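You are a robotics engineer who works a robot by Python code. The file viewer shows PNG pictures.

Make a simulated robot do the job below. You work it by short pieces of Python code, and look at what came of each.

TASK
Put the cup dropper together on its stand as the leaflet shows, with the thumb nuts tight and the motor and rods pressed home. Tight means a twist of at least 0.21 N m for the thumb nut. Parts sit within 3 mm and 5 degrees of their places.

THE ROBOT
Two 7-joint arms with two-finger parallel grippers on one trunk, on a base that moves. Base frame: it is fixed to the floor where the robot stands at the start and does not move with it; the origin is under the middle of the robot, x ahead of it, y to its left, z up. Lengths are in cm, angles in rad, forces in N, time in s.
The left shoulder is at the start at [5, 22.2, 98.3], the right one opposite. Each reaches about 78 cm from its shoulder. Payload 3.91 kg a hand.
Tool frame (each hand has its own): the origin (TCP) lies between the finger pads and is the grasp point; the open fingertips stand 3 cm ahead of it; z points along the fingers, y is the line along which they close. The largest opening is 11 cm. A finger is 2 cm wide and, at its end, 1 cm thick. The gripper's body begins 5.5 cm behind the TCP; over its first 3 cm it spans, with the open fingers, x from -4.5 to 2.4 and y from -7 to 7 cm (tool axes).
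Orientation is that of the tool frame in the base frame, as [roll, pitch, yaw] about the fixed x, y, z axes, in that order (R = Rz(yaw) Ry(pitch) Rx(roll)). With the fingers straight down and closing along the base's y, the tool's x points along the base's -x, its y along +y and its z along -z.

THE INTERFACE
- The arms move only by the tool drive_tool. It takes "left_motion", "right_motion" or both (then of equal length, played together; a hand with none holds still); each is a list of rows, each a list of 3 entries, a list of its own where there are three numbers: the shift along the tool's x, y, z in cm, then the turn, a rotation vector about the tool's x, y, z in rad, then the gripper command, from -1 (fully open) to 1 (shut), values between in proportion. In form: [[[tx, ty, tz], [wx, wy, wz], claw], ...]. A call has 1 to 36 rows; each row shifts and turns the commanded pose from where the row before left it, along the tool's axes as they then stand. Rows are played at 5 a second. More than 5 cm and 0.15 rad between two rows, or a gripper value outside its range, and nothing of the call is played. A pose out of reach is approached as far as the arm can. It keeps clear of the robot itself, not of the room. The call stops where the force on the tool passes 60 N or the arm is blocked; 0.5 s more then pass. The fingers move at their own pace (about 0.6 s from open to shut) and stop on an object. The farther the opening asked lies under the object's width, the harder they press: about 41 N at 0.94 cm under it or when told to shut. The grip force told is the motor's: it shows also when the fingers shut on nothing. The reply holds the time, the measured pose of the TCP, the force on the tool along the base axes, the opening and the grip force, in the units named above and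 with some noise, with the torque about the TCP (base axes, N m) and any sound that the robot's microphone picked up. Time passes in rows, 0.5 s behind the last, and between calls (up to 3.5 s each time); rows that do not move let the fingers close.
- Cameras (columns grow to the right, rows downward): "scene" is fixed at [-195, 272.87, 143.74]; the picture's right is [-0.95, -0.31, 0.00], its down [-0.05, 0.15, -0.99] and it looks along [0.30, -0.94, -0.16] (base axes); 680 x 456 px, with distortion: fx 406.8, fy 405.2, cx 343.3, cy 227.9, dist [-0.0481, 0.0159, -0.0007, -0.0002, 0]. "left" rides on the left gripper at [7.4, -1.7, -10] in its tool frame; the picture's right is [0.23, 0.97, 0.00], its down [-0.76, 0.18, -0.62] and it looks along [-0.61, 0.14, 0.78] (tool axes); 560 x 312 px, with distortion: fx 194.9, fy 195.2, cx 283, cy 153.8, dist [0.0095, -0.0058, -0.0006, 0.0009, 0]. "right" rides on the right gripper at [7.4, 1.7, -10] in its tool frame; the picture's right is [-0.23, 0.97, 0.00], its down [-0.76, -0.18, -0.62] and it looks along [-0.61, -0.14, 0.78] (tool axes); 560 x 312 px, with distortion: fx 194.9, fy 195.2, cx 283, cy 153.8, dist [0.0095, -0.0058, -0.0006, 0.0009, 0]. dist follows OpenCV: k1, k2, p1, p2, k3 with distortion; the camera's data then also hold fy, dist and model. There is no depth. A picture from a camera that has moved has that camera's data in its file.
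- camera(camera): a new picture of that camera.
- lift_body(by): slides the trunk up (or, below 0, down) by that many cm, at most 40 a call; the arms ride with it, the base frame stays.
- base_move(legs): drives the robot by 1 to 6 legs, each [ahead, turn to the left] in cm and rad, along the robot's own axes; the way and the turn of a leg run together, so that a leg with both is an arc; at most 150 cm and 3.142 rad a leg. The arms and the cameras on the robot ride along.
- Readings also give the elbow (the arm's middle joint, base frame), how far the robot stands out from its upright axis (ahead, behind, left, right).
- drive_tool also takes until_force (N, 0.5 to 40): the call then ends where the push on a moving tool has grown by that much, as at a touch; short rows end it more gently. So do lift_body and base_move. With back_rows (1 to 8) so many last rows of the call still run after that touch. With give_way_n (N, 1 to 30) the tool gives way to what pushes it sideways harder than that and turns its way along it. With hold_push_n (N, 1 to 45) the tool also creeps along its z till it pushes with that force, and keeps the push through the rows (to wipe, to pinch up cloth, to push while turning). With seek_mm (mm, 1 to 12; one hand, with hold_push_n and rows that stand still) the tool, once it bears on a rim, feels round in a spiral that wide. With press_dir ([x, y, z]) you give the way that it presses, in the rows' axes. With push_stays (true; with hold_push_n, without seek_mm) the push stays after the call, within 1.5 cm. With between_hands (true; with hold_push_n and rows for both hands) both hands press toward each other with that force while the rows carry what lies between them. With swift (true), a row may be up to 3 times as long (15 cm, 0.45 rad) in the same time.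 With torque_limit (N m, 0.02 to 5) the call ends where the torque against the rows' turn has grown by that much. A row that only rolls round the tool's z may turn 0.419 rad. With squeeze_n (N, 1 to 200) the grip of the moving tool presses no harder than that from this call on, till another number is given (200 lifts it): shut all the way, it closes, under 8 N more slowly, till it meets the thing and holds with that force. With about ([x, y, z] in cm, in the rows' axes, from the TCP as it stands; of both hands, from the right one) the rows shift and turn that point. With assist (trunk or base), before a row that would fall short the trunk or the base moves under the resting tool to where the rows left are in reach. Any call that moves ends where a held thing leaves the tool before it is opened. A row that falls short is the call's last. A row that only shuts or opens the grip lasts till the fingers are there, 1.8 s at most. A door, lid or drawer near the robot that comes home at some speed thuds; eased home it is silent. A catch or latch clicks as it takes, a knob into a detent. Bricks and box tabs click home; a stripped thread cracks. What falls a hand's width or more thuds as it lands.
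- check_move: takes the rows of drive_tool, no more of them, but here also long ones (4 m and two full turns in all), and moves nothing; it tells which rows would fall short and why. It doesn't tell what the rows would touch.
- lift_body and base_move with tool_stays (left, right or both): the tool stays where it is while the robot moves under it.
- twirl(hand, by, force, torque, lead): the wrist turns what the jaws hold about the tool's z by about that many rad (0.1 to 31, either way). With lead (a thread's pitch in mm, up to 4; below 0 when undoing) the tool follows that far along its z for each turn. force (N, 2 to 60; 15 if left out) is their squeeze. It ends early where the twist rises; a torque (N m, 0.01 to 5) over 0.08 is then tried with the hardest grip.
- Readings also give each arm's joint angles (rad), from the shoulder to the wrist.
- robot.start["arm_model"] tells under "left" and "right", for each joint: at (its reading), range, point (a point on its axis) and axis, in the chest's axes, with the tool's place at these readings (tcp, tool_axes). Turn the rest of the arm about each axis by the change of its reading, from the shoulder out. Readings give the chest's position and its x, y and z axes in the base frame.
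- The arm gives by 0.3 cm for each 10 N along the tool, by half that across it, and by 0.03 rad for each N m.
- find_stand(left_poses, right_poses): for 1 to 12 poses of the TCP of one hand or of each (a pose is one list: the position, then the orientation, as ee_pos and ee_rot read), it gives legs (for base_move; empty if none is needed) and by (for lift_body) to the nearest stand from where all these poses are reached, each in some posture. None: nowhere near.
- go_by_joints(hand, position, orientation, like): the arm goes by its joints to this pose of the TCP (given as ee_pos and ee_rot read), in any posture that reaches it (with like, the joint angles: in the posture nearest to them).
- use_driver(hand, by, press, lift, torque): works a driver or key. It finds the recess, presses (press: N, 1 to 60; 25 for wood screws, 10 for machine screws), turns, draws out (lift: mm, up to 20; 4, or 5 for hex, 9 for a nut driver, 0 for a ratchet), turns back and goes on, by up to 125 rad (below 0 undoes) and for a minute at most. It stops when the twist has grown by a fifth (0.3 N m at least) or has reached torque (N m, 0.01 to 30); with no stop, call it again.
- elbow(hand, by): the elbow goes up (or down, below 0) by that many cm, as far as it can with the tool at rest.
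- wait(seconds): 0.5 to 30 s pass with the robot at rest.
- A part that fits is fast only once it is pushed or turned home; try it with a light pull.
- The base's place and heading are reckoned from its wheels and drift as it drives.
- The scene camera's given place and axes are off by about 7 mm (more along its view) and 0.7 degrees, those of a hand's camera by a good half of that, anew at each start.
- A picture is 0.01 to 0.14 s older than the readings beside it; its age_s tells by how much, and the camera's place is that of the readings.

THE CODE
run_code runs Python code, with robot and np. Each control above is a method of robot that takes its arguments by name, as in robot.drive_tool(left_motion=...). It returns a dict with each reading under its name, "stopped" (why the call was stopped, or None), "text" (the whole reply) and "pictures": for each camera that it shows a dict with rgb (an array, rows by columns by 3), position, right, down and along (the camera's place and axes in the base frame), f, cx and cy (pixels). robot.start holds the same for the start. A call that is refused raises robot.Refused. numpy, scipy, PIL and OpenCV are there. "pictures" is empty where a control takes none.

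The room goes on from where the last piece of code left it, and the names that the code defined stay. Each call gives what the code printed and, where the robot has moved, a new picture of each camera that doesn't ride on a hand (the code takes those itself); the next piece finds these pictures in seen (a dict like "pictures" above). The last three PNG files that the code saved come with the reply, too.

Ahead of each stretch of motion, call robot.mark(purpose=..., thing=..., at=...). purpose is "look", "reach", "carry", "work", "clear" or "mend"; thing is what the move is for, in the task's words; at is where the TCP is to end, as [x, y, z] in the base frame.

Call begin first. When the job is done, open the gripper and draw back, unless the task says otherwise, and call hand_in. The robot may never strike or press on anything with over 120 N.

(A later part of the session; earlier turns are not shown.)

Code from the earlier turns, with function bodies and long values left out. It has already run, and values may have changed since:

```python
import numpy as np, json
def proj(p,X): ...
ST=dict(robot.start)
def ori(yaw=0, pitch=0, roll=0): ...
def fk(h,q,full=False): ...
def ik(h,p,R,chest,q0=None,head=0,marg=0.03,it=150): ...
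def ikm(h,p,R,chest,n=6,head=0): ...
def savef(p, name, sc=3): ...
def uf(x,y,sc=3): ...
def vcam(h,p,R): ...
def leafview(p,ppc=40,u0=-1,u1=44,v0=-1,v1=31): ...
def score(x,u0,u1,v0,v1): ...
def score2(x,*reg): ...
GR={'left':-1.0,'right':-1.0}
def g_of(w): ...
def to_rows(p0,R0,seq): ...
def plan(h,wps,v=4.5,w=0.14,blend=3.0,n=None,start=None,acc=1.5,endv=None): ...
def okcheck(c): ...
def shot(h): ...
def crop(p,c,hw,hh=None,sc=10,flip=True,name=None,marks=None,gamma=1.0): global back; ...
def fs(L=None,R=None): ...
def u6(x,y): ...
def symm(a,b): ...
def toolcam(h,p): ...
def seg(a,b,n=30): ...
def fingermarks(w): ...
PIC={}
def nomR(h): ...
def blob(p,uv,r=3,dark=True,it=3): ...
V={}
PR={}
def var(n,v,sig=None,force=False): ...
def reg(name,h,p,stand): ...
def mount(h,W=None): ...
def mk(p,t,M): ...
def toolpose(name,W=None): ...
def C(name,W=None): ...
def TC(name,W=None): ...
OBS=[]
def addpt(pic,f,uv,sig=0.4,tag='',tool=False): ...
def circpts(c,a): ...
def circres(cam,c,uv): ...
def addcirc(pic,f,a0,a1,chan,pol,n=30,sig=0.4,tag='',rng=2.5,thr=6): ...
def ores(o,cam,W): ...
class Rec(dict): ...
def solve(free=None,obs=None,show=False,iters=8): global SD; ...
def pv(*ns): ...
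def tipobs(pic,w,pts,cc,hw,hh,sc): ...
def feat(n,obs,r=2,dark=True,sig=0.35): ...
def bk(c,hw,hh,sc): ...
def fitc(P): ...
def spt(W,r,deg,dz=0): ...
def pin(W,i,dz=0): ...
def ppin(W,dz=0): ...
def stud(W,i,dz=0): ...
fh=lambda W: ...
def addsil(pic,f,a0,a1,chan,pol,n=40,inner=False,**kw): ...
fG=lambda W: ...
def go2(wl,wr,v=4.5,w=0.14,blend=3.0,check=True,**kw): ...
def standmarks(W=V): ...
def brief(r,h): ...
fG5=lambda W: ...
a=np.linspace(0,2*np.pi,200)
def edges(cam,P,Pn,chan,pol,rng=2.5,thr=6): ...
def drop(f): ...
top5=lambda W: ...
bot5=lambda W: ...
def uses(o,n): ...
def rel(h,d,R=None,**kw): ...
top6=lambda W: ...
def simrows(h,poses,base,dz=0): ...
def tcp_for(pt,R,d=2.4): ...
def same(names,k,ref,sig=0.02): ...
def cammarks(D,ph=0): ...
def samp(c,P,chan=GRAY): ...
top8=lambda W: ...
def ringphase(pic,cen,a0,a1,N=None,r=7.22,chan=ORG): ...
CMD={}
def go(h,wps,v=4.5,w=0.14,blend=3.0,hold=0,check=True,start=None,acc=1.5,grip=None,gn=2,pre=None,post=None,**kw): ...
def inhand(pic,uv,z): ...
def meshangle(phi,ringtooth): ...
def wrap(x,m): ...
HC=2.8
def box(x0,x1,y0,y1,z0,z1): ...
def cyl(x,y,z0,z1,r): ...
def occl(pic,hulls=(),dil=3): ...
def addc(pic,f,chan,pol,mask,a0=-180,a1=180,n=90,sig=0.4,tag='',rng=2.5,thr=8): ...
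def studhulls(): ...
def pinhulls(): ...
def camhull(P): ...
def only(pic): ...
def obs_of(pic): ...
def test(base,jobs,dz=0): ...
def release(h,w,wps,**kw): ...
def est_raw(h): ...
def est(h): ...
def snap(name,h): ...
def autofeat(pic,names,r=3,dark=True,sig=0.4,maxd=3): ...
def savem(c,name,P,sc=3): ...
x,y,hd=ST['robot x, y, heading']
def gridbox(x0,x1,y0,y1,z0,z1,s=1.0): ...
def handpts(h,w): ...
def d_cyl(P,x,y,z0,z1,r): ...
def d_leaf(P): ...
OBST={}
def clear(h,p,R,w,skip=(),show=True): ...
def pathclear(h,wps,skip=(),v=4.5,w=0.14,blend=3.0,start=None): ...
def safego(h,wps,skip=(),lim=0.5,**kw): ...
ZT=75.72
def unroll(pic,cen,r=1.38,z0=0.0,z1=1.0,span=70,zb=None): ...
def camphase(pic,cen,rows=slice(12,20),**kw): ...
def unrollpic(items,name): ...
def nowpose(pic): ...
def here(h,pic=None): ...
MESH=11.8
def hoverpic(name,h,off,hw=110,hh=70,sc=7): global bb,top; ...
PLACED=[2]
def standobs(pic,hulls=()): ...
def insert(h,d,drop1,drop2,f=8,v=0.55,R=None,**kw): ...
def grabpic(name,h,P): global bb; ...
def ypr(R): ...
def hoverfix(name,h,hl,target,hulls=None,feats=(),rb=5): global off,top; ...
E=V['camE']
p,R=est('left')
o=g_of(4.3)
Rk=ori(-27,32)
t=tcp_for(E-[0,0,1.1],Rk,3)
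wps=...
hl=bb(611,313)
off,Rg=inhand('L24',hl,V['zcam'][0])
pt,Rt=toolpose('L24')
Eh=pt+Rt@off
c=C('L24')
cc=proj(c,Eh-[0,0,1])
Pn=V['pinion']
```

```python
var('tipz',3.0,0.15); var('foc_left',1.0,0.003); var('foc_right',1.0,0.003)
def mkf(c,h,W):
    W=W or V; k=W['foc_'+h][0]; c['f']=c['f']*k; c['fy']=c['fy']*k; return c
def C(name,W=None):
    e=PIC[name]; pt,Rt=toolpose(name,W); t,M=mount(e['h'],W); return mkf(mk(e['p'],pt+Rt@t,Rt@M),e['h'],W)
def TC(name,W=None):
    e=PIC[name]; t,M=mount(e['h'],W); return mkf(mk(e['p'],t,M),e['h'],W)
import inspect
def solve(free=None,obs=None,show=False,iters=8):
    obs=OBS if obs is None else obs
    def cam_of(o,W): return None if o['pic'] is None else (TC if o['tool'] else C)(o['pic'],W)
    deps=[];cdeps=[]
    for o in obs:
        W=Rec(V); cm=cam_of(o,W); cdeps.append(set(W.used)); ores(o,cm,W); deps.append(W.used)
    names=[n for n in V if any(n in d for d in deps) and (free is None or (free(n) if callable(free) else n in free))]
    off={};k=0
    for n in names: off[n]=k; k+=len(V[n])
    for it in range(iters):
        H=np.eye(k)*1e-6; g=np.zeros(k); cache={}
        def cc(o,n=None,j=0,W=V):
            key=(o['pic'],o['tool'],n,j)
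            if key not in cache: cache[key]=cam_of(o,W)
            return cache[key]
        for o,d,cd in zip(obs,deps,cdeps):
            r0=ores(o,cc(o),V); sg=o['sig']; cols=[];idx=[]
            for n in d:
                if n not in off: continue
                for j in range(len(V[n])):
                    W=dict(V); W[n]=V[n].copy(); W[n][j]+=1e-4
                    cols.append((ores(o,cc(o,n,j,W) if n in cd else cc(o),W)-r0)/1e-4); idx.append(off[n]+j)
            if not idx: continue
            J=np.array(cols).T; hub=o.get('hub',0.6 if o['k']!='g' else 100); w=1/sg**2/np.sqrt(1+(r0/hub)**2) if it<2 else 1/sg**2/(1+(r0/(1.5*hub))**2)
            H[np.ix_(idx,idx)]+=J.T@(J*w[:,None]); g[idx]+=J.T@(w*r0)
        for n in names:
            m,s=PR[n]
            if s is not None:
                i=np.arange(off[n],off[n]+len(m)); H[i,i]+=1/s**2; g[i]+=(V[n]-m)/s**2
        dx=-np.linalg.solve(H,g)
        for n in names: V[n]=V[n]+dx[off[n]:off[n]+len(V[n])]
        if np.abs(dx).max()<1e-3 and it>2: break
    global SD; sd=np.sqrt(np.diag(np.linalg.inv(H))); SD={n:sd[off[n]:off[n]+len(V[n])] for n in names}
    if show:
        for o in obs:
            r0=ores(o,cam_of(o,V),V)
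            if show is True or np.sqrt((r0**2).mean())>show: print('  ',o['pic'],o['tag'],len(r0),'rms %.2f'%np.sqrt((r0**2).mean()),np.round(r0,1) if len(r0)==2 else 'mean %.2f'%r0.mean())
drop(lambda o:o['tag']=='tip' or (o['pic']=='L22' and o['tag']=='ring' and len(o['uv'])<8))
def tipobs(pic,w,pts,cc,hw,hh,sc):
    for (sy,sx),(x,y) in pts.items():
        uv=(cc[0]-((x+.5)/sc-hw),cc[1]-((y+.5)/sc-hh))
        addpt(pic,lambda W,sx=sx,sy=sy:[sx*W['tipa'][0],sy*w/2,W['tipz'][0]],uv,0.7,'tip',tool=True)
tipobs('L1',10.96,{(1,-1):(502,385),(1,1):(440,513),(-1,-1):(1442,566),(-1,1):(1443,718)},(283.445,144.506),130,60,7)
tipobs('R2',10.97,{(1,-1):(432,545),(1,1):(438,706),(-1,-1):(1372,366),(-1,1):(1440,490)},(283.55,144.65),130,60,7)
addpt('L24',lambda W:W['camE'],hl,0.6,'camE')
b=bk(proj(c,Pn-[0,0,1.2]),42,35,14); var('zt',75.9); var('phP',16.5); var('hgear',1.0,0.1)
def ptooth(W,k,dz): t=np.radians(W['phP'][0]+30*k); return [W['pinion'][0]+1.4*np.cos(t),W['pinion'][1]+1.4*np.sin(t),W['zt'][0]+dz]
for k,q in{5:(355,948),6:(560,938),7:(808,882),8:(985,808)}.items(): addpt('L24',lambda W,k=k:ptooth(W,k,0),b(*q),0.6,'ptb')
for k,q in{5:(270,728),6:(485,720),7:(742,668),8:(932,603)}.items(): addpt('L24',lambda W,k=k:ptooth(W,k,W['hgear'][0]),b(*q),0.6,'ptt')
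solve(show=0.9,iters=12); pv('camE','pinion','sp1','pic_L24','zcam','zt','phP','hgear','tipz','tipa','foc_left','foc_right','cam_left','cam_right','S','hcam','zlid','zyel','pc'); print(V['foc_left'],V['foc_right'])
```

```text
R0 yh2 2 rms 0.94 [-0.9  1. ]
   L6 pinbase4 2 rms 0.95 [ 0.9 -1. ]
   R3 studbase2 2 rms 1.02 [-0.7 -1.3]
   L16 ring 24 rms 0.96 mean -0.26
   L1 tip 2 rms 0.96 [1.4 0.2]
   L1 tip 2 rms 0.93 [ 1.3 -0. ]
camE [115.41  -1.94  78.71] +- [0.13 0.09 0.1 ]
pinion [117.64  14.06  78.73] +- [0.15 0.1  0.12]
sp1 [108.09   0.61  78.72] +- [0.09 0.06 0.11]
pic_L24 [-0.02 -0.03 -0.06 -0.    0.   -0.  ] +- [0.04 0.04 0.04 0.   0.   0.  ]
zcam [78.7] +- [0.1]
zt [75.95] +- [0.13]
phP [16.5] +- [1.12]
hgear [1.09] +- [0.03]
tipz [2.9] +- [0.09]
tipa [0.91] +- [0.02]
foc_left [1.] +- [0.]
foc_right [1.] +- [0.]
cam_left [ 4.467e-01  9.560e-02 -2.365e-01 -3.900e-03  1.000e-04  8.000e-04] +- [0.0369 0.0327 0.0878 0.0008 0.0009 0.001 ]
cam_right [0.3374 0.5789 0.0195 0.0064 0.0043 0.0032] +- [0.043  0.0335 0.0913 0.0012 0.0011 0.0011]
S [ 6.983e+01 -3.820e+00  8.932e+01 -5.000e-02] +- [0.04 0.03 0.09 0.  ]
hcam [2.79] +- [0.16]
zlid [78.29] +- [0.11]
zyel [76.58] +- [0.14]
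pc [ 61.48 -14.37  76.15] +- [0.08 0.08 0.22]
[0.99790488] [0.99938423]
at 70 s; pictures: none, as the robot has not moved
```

```python
ZT=75.92
off,Rg=inhand('L24',hl,V['zcam'][0]); print(off,ypr(Rg),toolpose('L24')[0]+Rg@off)
del OBST['camE']
y_,p_,r_=ypr(Rg); Rp=ori(y_+wrap(MESH-145,30)+30,p_); print(ypr(Rp))
hov=pin(V,0,V['hpin'][0]+0.7+HC)-Rp@off; seat=pin(V,0,HC)-Rp@off
p,R=here('left'); print(clear('left',seat,Rp,4.3))
robot.mark(purpose='carry',thing='cam gear',at=seat.tolist())
r=safego('left',[(p+[-1,0.6,3.8],R),([107,5,90],R),([90,5,101],R),(hov+[3,1.5,4.5],Rp),(hov+[0,0,3.2],Rp),(hov,Rp)],blend=2.2,acc=2.5,hold=1,lim=1.2)
c=hoverpic('L25','left',off)
d=hoverfix('L25','left',hl,pin(V,0),feats=['lh0','lh1','lh2','lr1','lr2','lr3'],rb=0)
```

```text
[-0.99170285 -0.01551027  1.98660782] (np.float64(-26.932148192354465), np.float64(31.705102672418136), np.float64(-0.014275041068202746)) [115.53026014  -1.95951908  78.70246275]
(np.float64(-10.13214819235445), np.float64(31.705102672418136), np.float64(0.0))
[(0.68, 'camC'), (0.82, 'camB'), (0.89, 'plate'), (3.14, 'stud0')]
clear [(1.75, 'table'), (1.96, 'leaf'), (2.71, 'stud0'), (3.69, 'camB'), (3.91, 'camC')]
left t 73.3 pos [74.05 -3.69 96.27] ypr [-10.1  31.6  -0.1] F [0.1, -0.5, -0.5] T [0.01, -0.01, 0.0] w 3.32 gf 40.6 stopped: None
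   q [2.457, 0.375, -1.766, 2.231, -1.354, 1.351, -1.304] elbow [70.8, 25.08, 120.39] chest [41.3, -0.3, 98.59]
   >> stops so far: 1
   est-aim [ 0.08  0.07 -0.15] [ 0.01  0.18 -0.1 ]
edges 24 25 0
   lh0 [-0.7  0.4]   lh1 [-0.5  0.6]   lr1 [-0.5  0.9]   lr2 [-0.4  0.2]
hole [277.7 144.6] [277.7 144.6] top [75.92 -4.08 95.07] off [-1.04 -0.02  2.02] need [-0.1  -0.03] pose-cmd [ 0.04  0.04 -0.2 ] [-10.2  31.5   0. ]
at 73 s; pictures: scene, a.png
```

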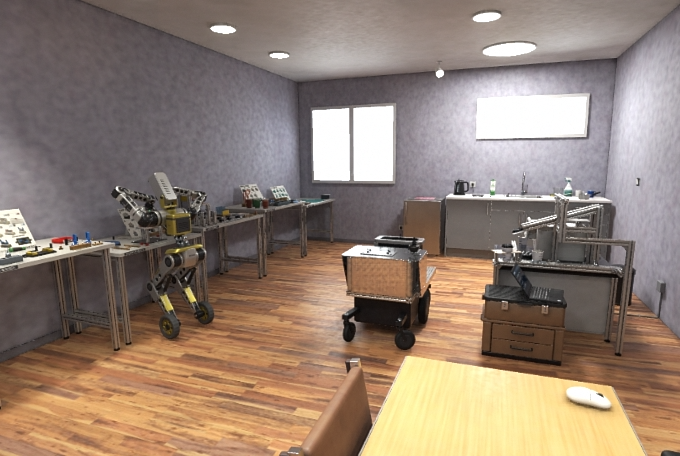

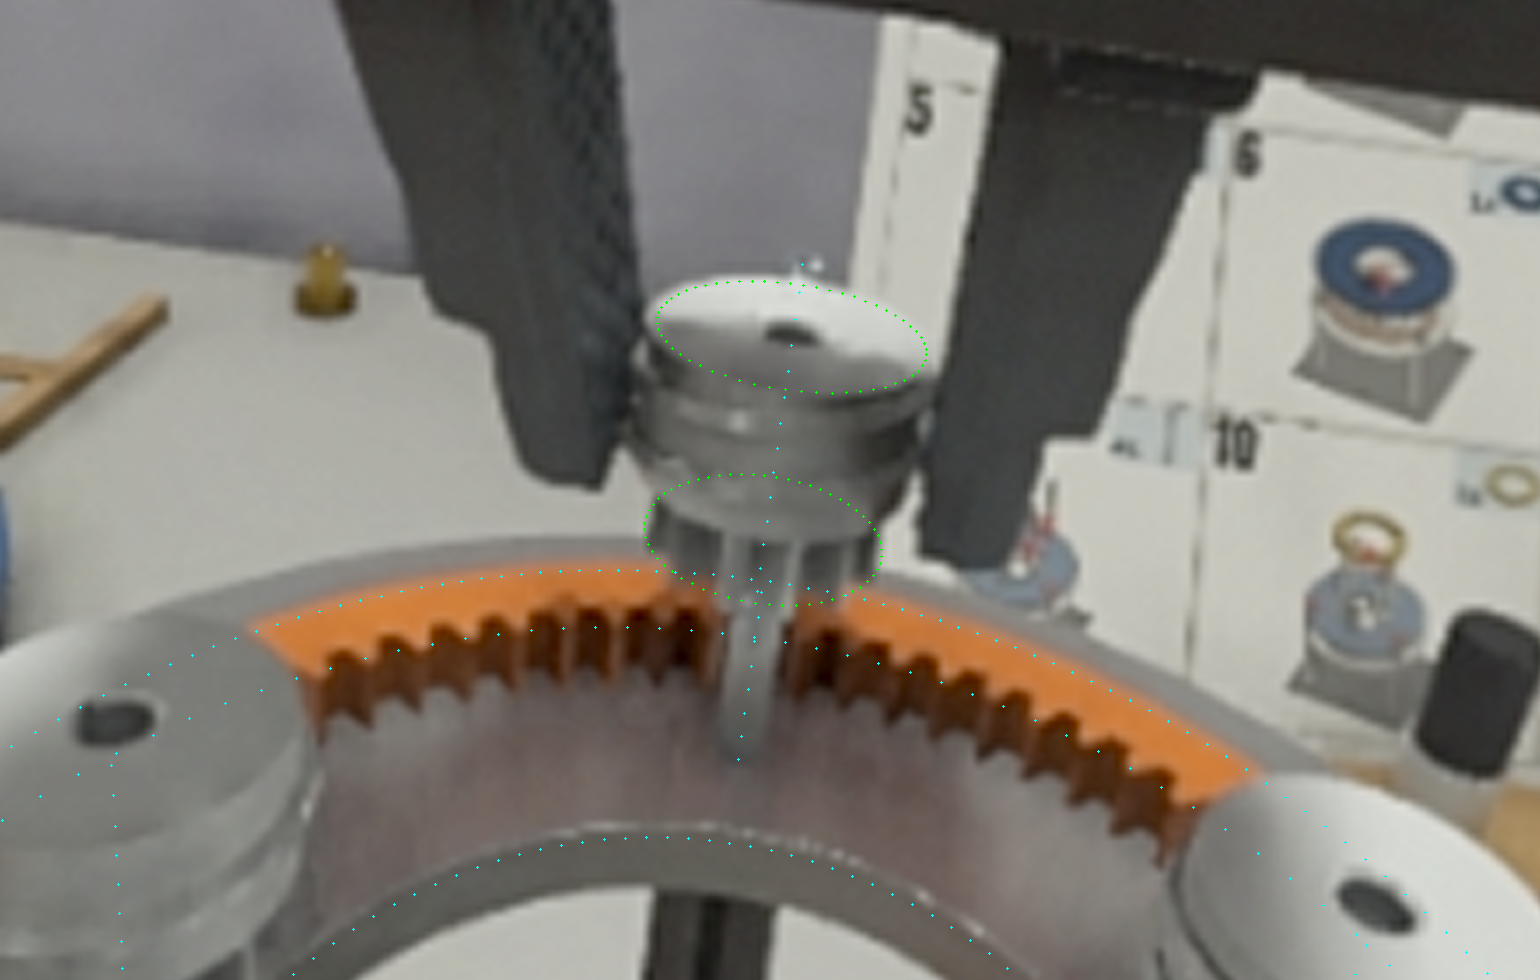

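```python
addpt('L25',lambda W:pin(W,1,W['hcam'][0]),bb(115,722),0.6,'cam1hole'); addpt('L25',lambda W:pin(W,4,W['hcam'][0]),bb(1378,903),0.6,'cam4hole')
solve(show=0.95); pv('pic_L25','hcam','S')
pt,Rt=toolpose('L25'); c=C('L25')
off,_=inhand('L24',hl,V['zcam'][0]); top=pt+Rt@off; print(top,pin(V,0),pt-CMD['left'][0])
for o_ in obs_of('L25'): r0=ores(o_,c,V); print(o_['tag'],np.round(r0.mean(),2),np.round(r0.std(),2),end='; ')
crop(c,proj(c,top-[0,0,2]),110,70,sc=7,name='a.png',marks=[proj(c,cammarks(top)),(proj(c,standmarks()),(0,255,255)),(proj(c,circpts(top8(V),a)),(0,255,255))],gamma=0.7);
```

```text
L6 pinbase4 2 rms 0.95 [ 0.9 -1. ]
   R3 studbase2 2 rms 1.03 [-0.7 -1.3]
   L16 ring 24 rms 0.96 mean -0.26
   L1 tip 2 rms 1.13 [1.6 0.3]
   L1 tip 2 rms 1.10 [1.6 0. ]
pic_L25 [-0.03 -0.01 -0.05  0.   -0.    0.  ] +- [0.04 0.03 0.03 0.   0.   0.  ]
hcam [2.81] +- [0.04]
S [ 6.981e+01 -3.830e+00  8.939e+01 -5.000e-02] +- [0.03 0.03 0.07 0.  ]
[75.78253761 -4.06607297 95.12715159] [75.79883011 -4.12515364 89.39030624] [ 0.04771442  0.05316869 -0.20259327]
hole -0.06 0.17; ring -0.03 0.11; lh0 0.1 0.06; lh1 0.08 0.01; lr1 -0.09 0.15; lr2 0.14 0.07; cam1hole 0.31 0.25; cam4hole 0.19 0.19;
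at 73 s; pictures: a.png
```

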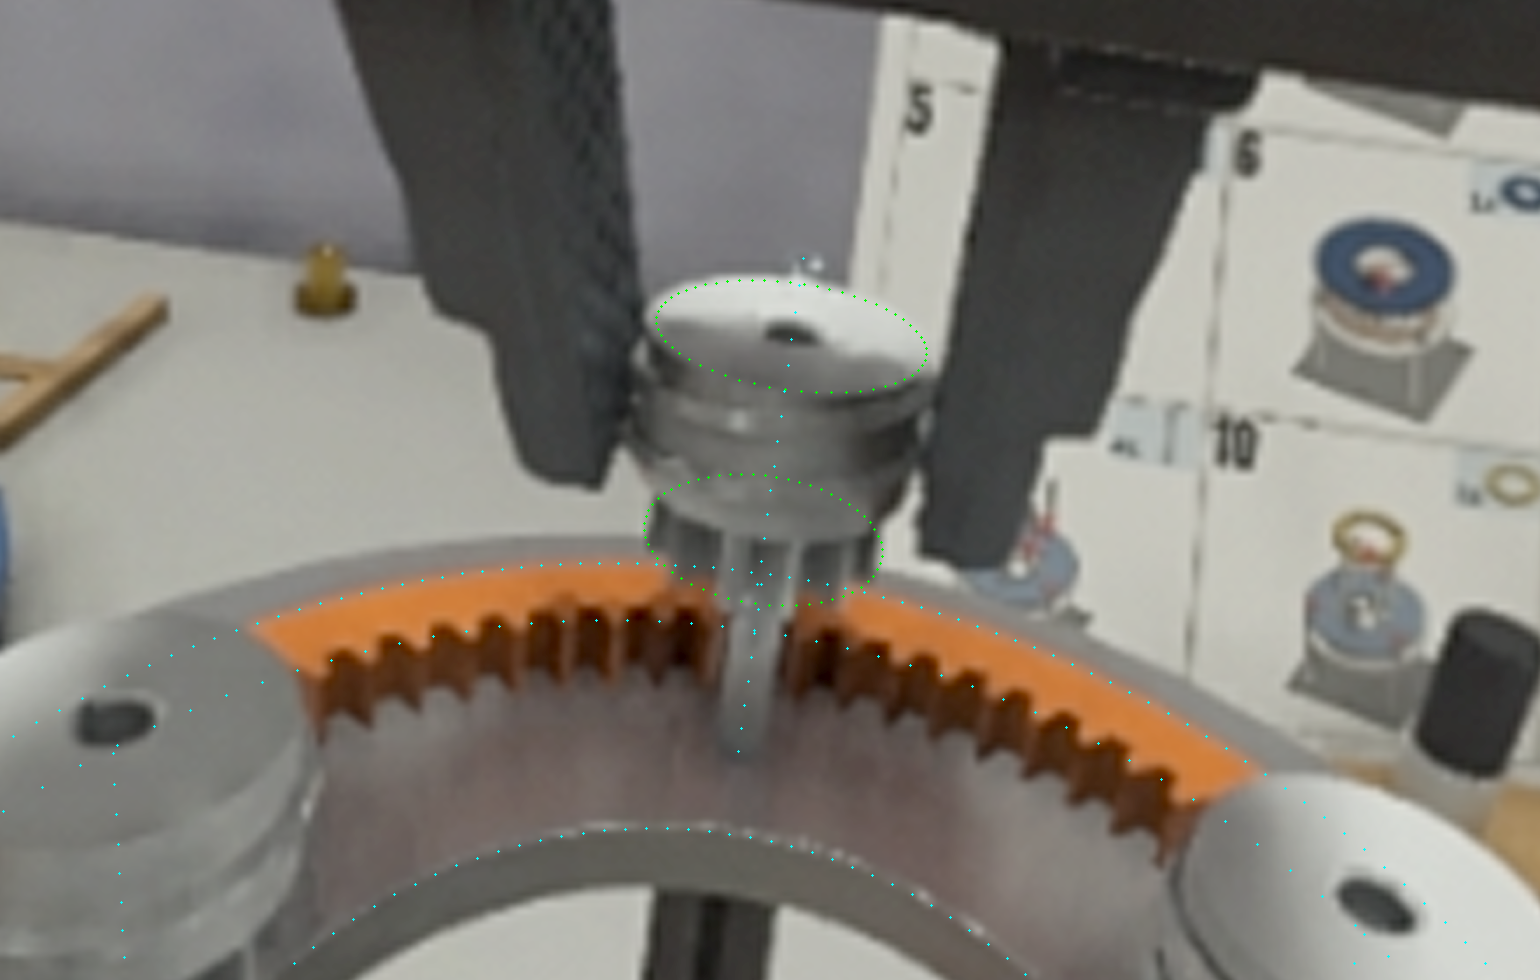

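```python
r=insert('left',[0.06,-0.03],0.3,top[2]-V['S'][2]-2.8+0.35)
c=hoverpic('L26','left',off); print('cam top above plate',top[2]-V['S'][2],top,pin(V,0))
```

```text
left t 75.0 pos [74.11 -3.7  93.39] ypr [-10.2  31.9  -0.1] F [0.8, 0.8, 7.8] T [0.02, -0.09, -0.01] w 3.32 gf 41.1 stopped: None
   q [2.41, 0.346, -1.813, 2.281, -1.449, 1.312, -1.215] elbow [71.76, 23.98, 119.68] chest [41.26, -0.29, 98.61]
   >> stops so far: 1
   est-aim [-0.06  0.04  0.35] [-0.16 -0.33  0.09]
cam top above plate 2.8586088412837256 [75.80957896 -4.04793399 92.24891508] [75.79883011 -4.12515364 89.39030624]
at 75 s; pictures: scene, a.png
```

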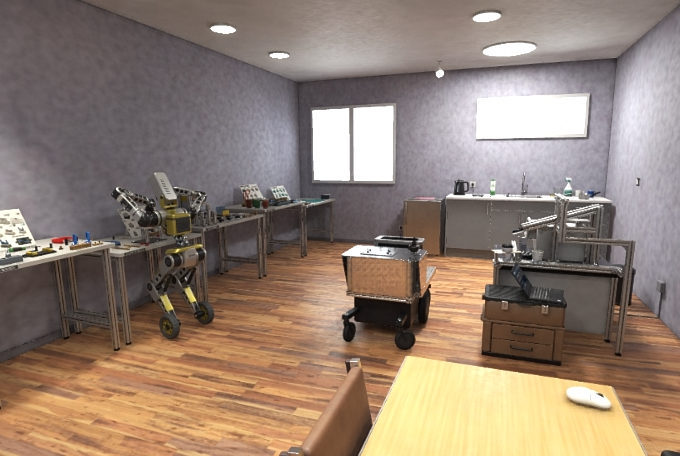

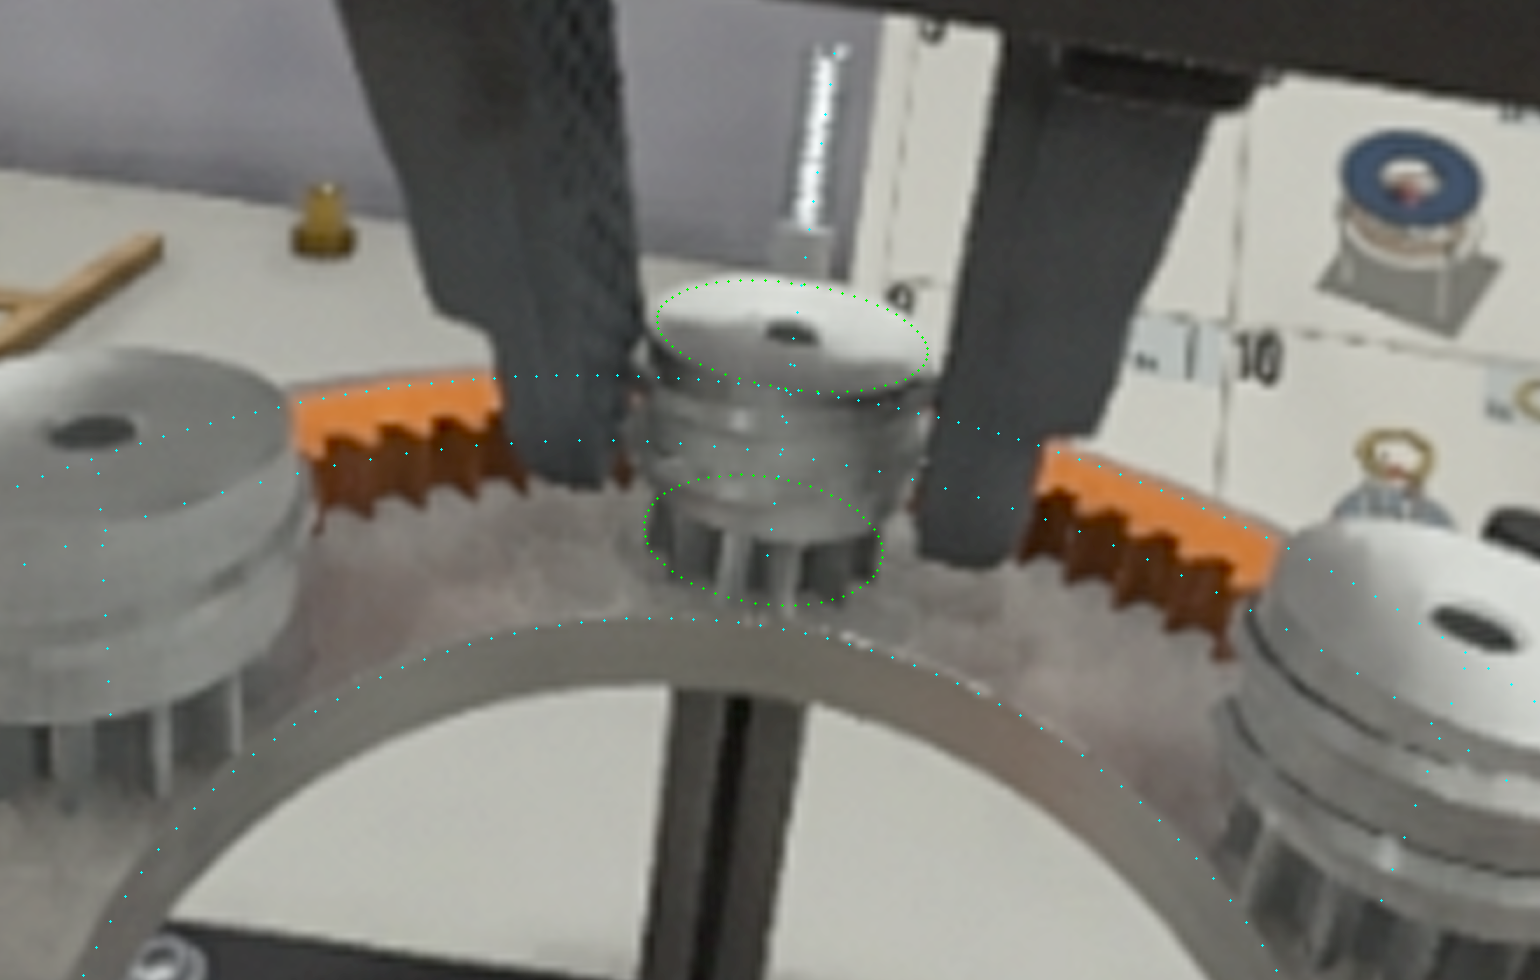

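```python
standobs('L26',[camhull(top)]); addpt('L26',lambda W:pin(W,1,W['hcam'][0]),bb(92,432),0.6,'cam1hole'); addpt('L26',lambda W:pin(W,4,W['hcam'][0]),bb(1475,628),0.6,'cam4hole')
b=bk(proj(C('L17'),toolpose('L17')[0]),1,1,1)
solve(); pv('pinion','phP','zt','S','rpp','hpp')
PLACED.append(0); OBST['camE']=(*pin(V,0)[:2],89,92.2,1.72)
for n,i in(('camA',2),('camB',1),('camC',4),('camD',3)): OBST[n]=(*pin(V,i)[:2],89,92.2,1.72)
print(ringphase('L25',V['G8'],-50,-15,72),ringphase('L25',V['G8'],10,45,72),ringphase('L22',V['G8'],10,55,72),ringphase('L16',V['G8'],-20,110,72))
Pn=V['pinion']; OBST['pinion']=(*Pn[:2],75,77.05,1.4)
p,R=est('left'); o=g_of(4.2); GR['left']=o
for tilt in(20,22,24,26):
    Rk=ori(1.8,tilt); t=tcp_for(Pn+[0.25,0,-0.9],Rk,3)
    wps=[(p+[0,0,4.8],R),(p+[4,4,7],R,g_of(4)),([96,12,95],Rk),(t+[-3,0,7],Rk),(t+[-0.6,0,3],Rk,g_of(3.4)),(t,Rk,g_of(3.2))]
    rows,seq=plan('left',wps,blend=2.2,acc=2.5); print(tilt,pathclear('left',wps,('camE',),blend=2.2),robot.check_move(left_motion=rows)['text'][:100],ik('left',t,Rk,ST['chest position'],head=hd)[0].round(2))
    Rp=ori(-92.9,tilt); tp=tcp_for(ppin(V,2.8)+[0,-0.25,-0.9],Rp,3); print('    ',clear('left',tp,Rp,1.6),clear('left',tp,Rp,2.2))
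```

```text
edges 16 16 0
pinion [117.58  14.04  78.79] +- [0.14 0.1  0.11]
phP [16.44] +- [1.12]
zt [76.01] +- [0.12]
S [ 6.98e+01 -3.83e+00  8.94e+01 -5.00e-02] +- [0.03 0.03 0.07 0.  ]
rpp [5.97] +- [0.02]
hpp [1.1] +- [0.07]
[(72, np.float64(13.7), np.float64(1.96))] [(72, np.float64(12.8), np.float64(1.89))] [(72, np.float64(12.1), np.float64(2.11))] [(72, np.float64(11.4), np.float64(2.07))]
20 [(0.6, 'pinion'), (0.99, 'camC'), (1.11, 'camB'), (1.59, 'plate'), (1.84, 'table')] left hand would fall short: row 15 (row 15: the arm is stretched; short by 2.3 cm and 0.0 rad; no cl [ 1.65  0.28 -2.07  0.36 -1.2   1.14 -2.81]
     [(0.46, 'camA'), (0.62, 'camD'), (1.56, 'plate'), (4.82, 'stud1')] [(0.45, 'camA'), (0.61, 'camD'), (1.56, 'plate'), (4.71, 'camB')]
22 [(0.57, 'pinion'), (0.99, 'camC'), (1.11, 'camB'), (1.59, 'plate'), (1.81, 'table')] every row is in reach [ 1.59  0.18 -1.99  0.14 -1.24  1.16 -2.92]
     [(0.39, 'camA'), (0.63, 'camD'), (1.53, 'plate'), (4.52, 'stud1')] [(0.38, 'camA'), (0.63, 'camD'), (1.53, 'plate'), (4.52, 'stud1')]
24 [(0.54, 'pinion'), (0.99, 'camC'), (1.11, 'camB'), (1.59, 'plate'), (1.78, 'table')] every row is in reach [ 1.66  0.31 -2.03  0.44 -1.3   1.07 -2.75]
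     [(0.33, 'camA'), (0.65, 'camD'), (1.49, 'plate'), (4.22, 'stud1')] [(0.31, 'camA'), (0.64, 'camD'), (1.49, 'plate'), (4.22, 'stud1')]
26 [(0.51, 'pinion'), (0.99, 'camC'), (1.11, 'camB'), (1.59, 'plate'), (1.75, 'table')] every row is in reach [ 1.68  0.37 -2.06  0.57 -1.34  1.02 -2.67]
     [(0.27, 'camA'), (0.66, 'camD'), (1.46, 'plate'), (3.92, 'stud1')] [(0.25, 'camA'), (0.65, 'camD'), (1.46, 'plate'), (3.92, 'stud1')]
at 75 s; pictures: scene
```

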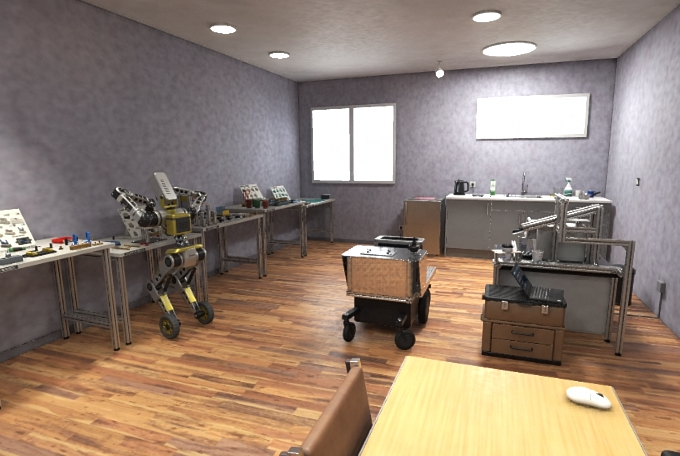

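```python
MESH=11.4
Rk=ori(2.1,24.5); t=tcp_for(Pn+[0.35,0,-0.9],Rk,3)
wps=[(p+[0,0,4.8],R),(p+[4,4,7],R,g_of(4)),([96,12,95],Rk),(t+[-3,0,7],Rk),(t+[-0.7,0,3],Rk,g_of(3.4))]
robot.mark(purpose='reach',thing='pinion',at=t.tolist())
r=safego('left',wps,pre=[[[0,0,0],[0,0,0],o]]*2,blend=2.2,acc=2.5,skip=('camE',),start=(p,R))
def pinmarks(P,ph=16.5):
    th=np.radians(ph+30*np.arange(12)); aa=np.linspace(0,2*np.pi,60)
    return np.vstack([circpts([*P,0.8],aa),circpts([P[0],P[1],P[2]-1.7,1.4],th),circpts([P[0],P[1],P[2]-2.8,1.4],th)])
c=snap('L27','left'); cc=proj(c,Pn-[0,0,1.2]); crop(c,cc,30,28,sc=18,name='a.png',marks=[proj(c,pinmarks(Pn))],gamma=0.6); bb=bk(cc,30,28,18); savef(c,'l.png')
```

```text
clear [(0.99, 'camC'), (1.11, 'camB'), (1.59, 'plate'), (2.62, 'stud0'), (3.49, 'pinion')]
left t 79.7 pos [116.01  13.91  83.4 ] ypr [ 1.8 24.2  0.4] F [-0.8, 0.3, 0.5] T [0.01, -0.03, 0.01] w 3.39 gf 0.0 stopped: None
   q [1.698, 0.349, -1.936, 0.522, -1.419, 1.136, -2.693] elbow [80.51, 22.37, 101.5] chest [41.3, -0.3, 98.61]
   >> stops so far: 1
   est-aim [-0.1  -0.12 -0.28] [ 0.46  0.36 -0.03]
at 80 s; pictures: scene, a.png, l.png
```

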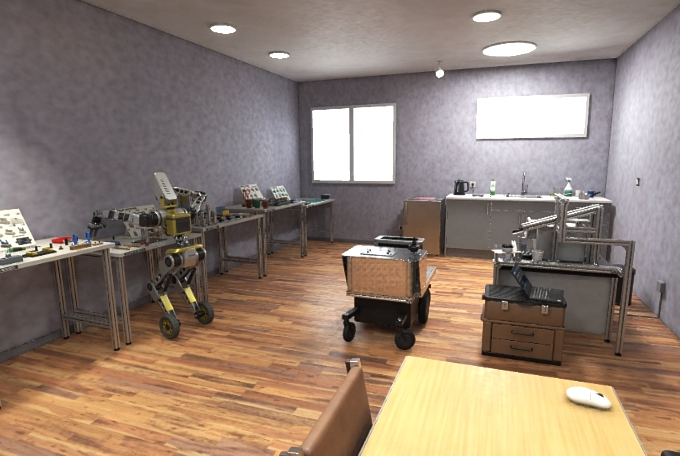

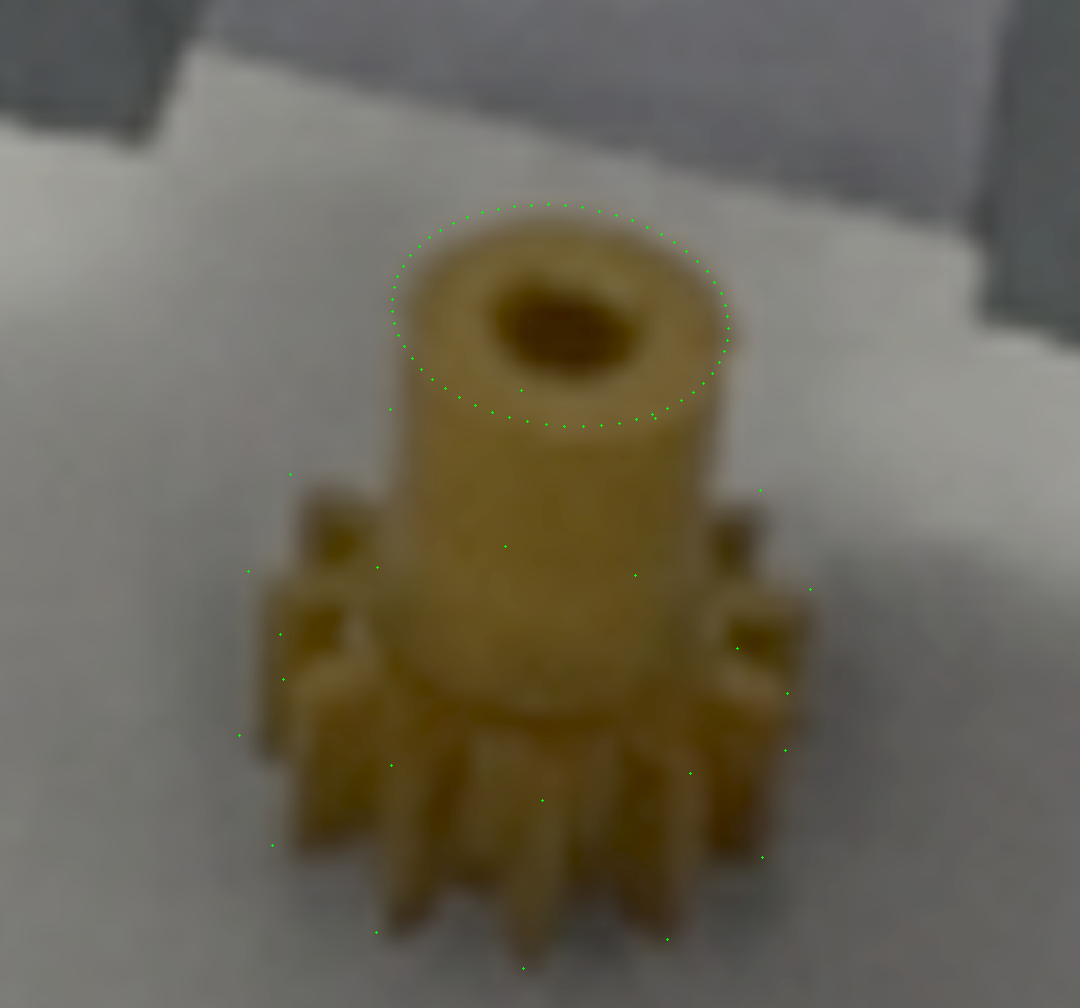

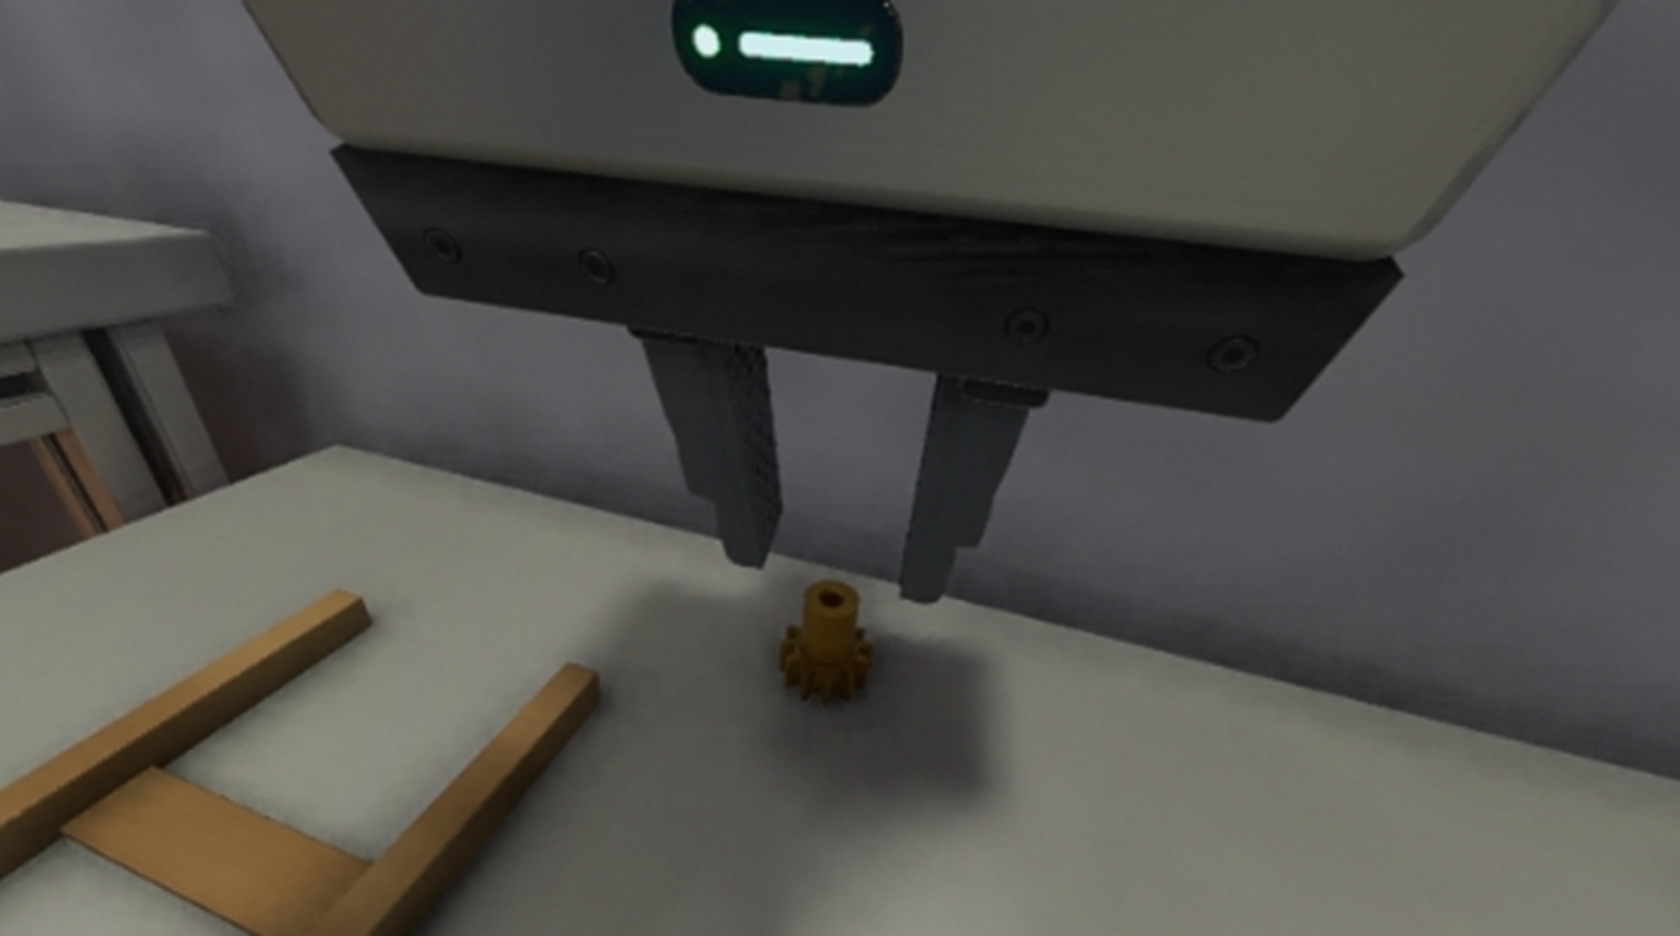

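```python
var('rgear',1.38,0.05)
def ptooth(W,k,dz): t=np.radians(W['phP'][0]+30*k); r_=W['rgear'][0]; return [W['pinion'][0]+r_*np.cos(t),W['pinion'][1]+r_*np.sin(t),W['zt'][0]+dz]
addpt('L27',lambda W:W['pinion'],bb(565,325),0.4,'pinion')
for k,q in{5:(392,936),6:(530,968),7:(668,936)}.items(): addpt('L27',lambda W,k=k:ptooth(W,k,0),bb(*q),0.6,'ptb')
solve(); pv('pinion','rgear','phP','zt','pic_L27'); Pn=V['pinion']
Rk=ori(wrap(-92.9-(MESH-V['phP'][0]),30),24.5); t=tcp_for(Pn+[0.35,0,-0.9],Rk,3); print(ypr(Rk))
r=go('left',[(t+[-0.1,0,1.5],Rk,g_of(3.2)),(t,Rk,g_of(3.0))],v=1.5,blend=0.7,grip=1.0,start=here('left','L27'))
c=snap('L28','left'); cc=proj(c,Pn-[0,0,1.2]); crop(c,cc,30,28,sc=18,name='a.png',marks=[proj(c,pinmarks(Pn,V['phP'][0]))],gamma=0.6); bb=bk(cc,30,28,18)
```

```text
pinion [117.48  13.99  78.82] +- [0.11 0.08 0.1 ]
rgear [1.37] +- [0.02]
phP [16.88] +- [0.97]
zt [76.07] +- [0.11]
pic_L27 [-0.   -0.01  0.01 -0.    0.   -0.  ] +- [0.04 0.04 0.04 0.   0.   0.  ]
(np.float64(2.5750306029688517), np.float64(24.500000000000004), np.float64(-3.975693351829396e-16))
left t 81.6 pos [116.77  13.89  80.37] ypr [ 2.5 24.4  0. ] F [0.4, -0.4, 0.4] T [-0.01, 0.0, 0.02] w 1.47 gf 41.1 stopped: None
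   q [1.62, 0.29, -1.915, 0.389, -1.405, 1.093, -2.751] elbow [80.69, 20.3, 99.69] chest [41.29, -0.3, 98.61]
   >> stops so far: 1
   est-aim [ 0.07 -0.05 -0.27] [ 0.07  0.13 -0.05]
at 82 s; pictures: scene, a.png
```

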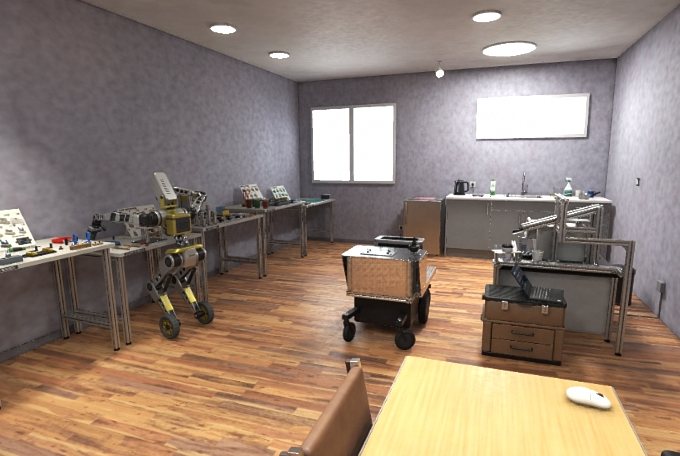

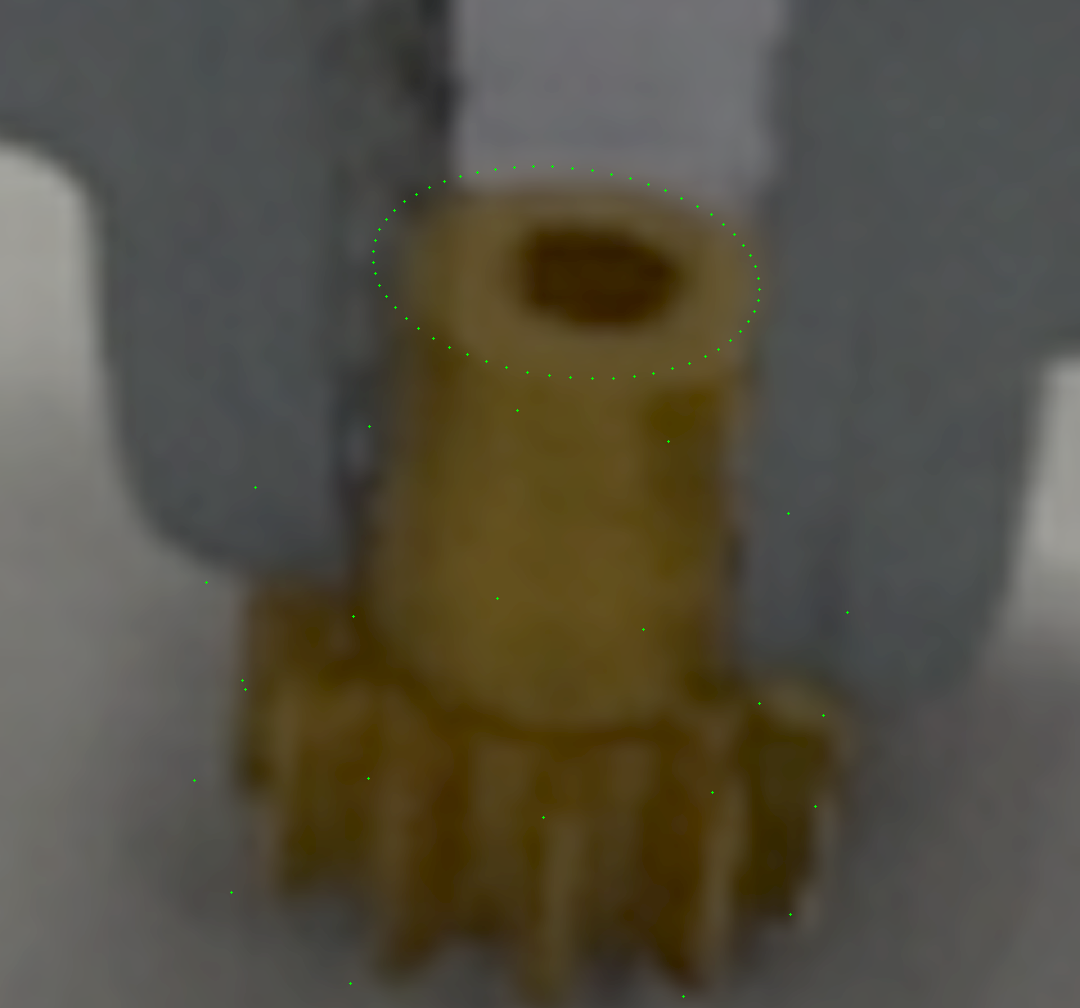

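```python
hl=bb(597,277); off,Rg=inhand('L28',hl,V['pinion'][2]); print(off,ypr(Rg))
del OBST['pinion']
y_,p_,r_=ypr(Rg); Rp=ori(y_+wrap(MESH-V['phP'][0],30)-90,p_); print(ypr(Rp))
hov=ppin(V,1.1+0.7+HC)-Rp@off; seat=ppin(V,HC)-Rp@off
p,R=here('left'); print(clear('left',seat,Rp,1.5),clear('left',seat,Rp,2.1))
wps=[(p+[-1,0,3.5],R),([105,12,92],R),([84,4,102],ori(-45,p_)),(hov+[2,0.5,5.5],Rp),(hov+[0,0,4],Rp),(hov,Rp)]
rows,seq=plan('left',wps,blend=2.2,acc=2.5); print(pathclear('left',wps,blend=2.2),robot.check_move(left_motion=rows)['text'])
robot.mark(purpose='carry',thing='pinion',at=seat.tolist())
r=safego('left',wps,blend=2.2,acc=2.5,hold=1,lim=0.8)
c=hoverpic('L29','left',off); savef(c,'l.png')
```

```text
[-0.0767726  -0.06920226  1.74994165] (np.float64(2.4904504753438097), np.float64(24.36917761062481), np.float64(0.08294252539304166))
(np.float64(-92.98458012762504), np.float64(24.36917761062481), np.float64(0.0))
[(0.45, 'camD'), (0.48, 'camA'), (1.22, 'plate'), (4.08, 'stud1')] [(0.44, 'camD'), (0.46, 'camA'), (1.22, 'plate'), (4.08, 'stud1')]
[(1.13, 'camD'), (1.33, 'camA'), (2.4, 'table'), (3.02, 'plate'), (5.55, 'stud1')] every row is in reach
clear [(1.13, 'camD'), (1.33, 'camA'), (2.4, 'table'), (3.02, 'plate'), (5.55, 'stud1')]
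left t 86.2 pos [63.94 -2.77 95.31] ypr [-92.9  24.5   0. ] F [-0.7, -0.1, -0.6] T [-0.02, -0.01, 0.02] w 1.47 gf 41.0 stopped: None
   q [2.258, 0.668, -1.55, 2.412, -1.025, 1.068, -2.779] elbow [73.26, 32.75, 113.9] chest [41.29, -0.3, 98.55]
   >> stops so far: 1
   est-aim [ 0.07  0.   -0.26] [-0.15 -0.09  0.14]
at 86 s; pictures: scene, a.png, l.png
```

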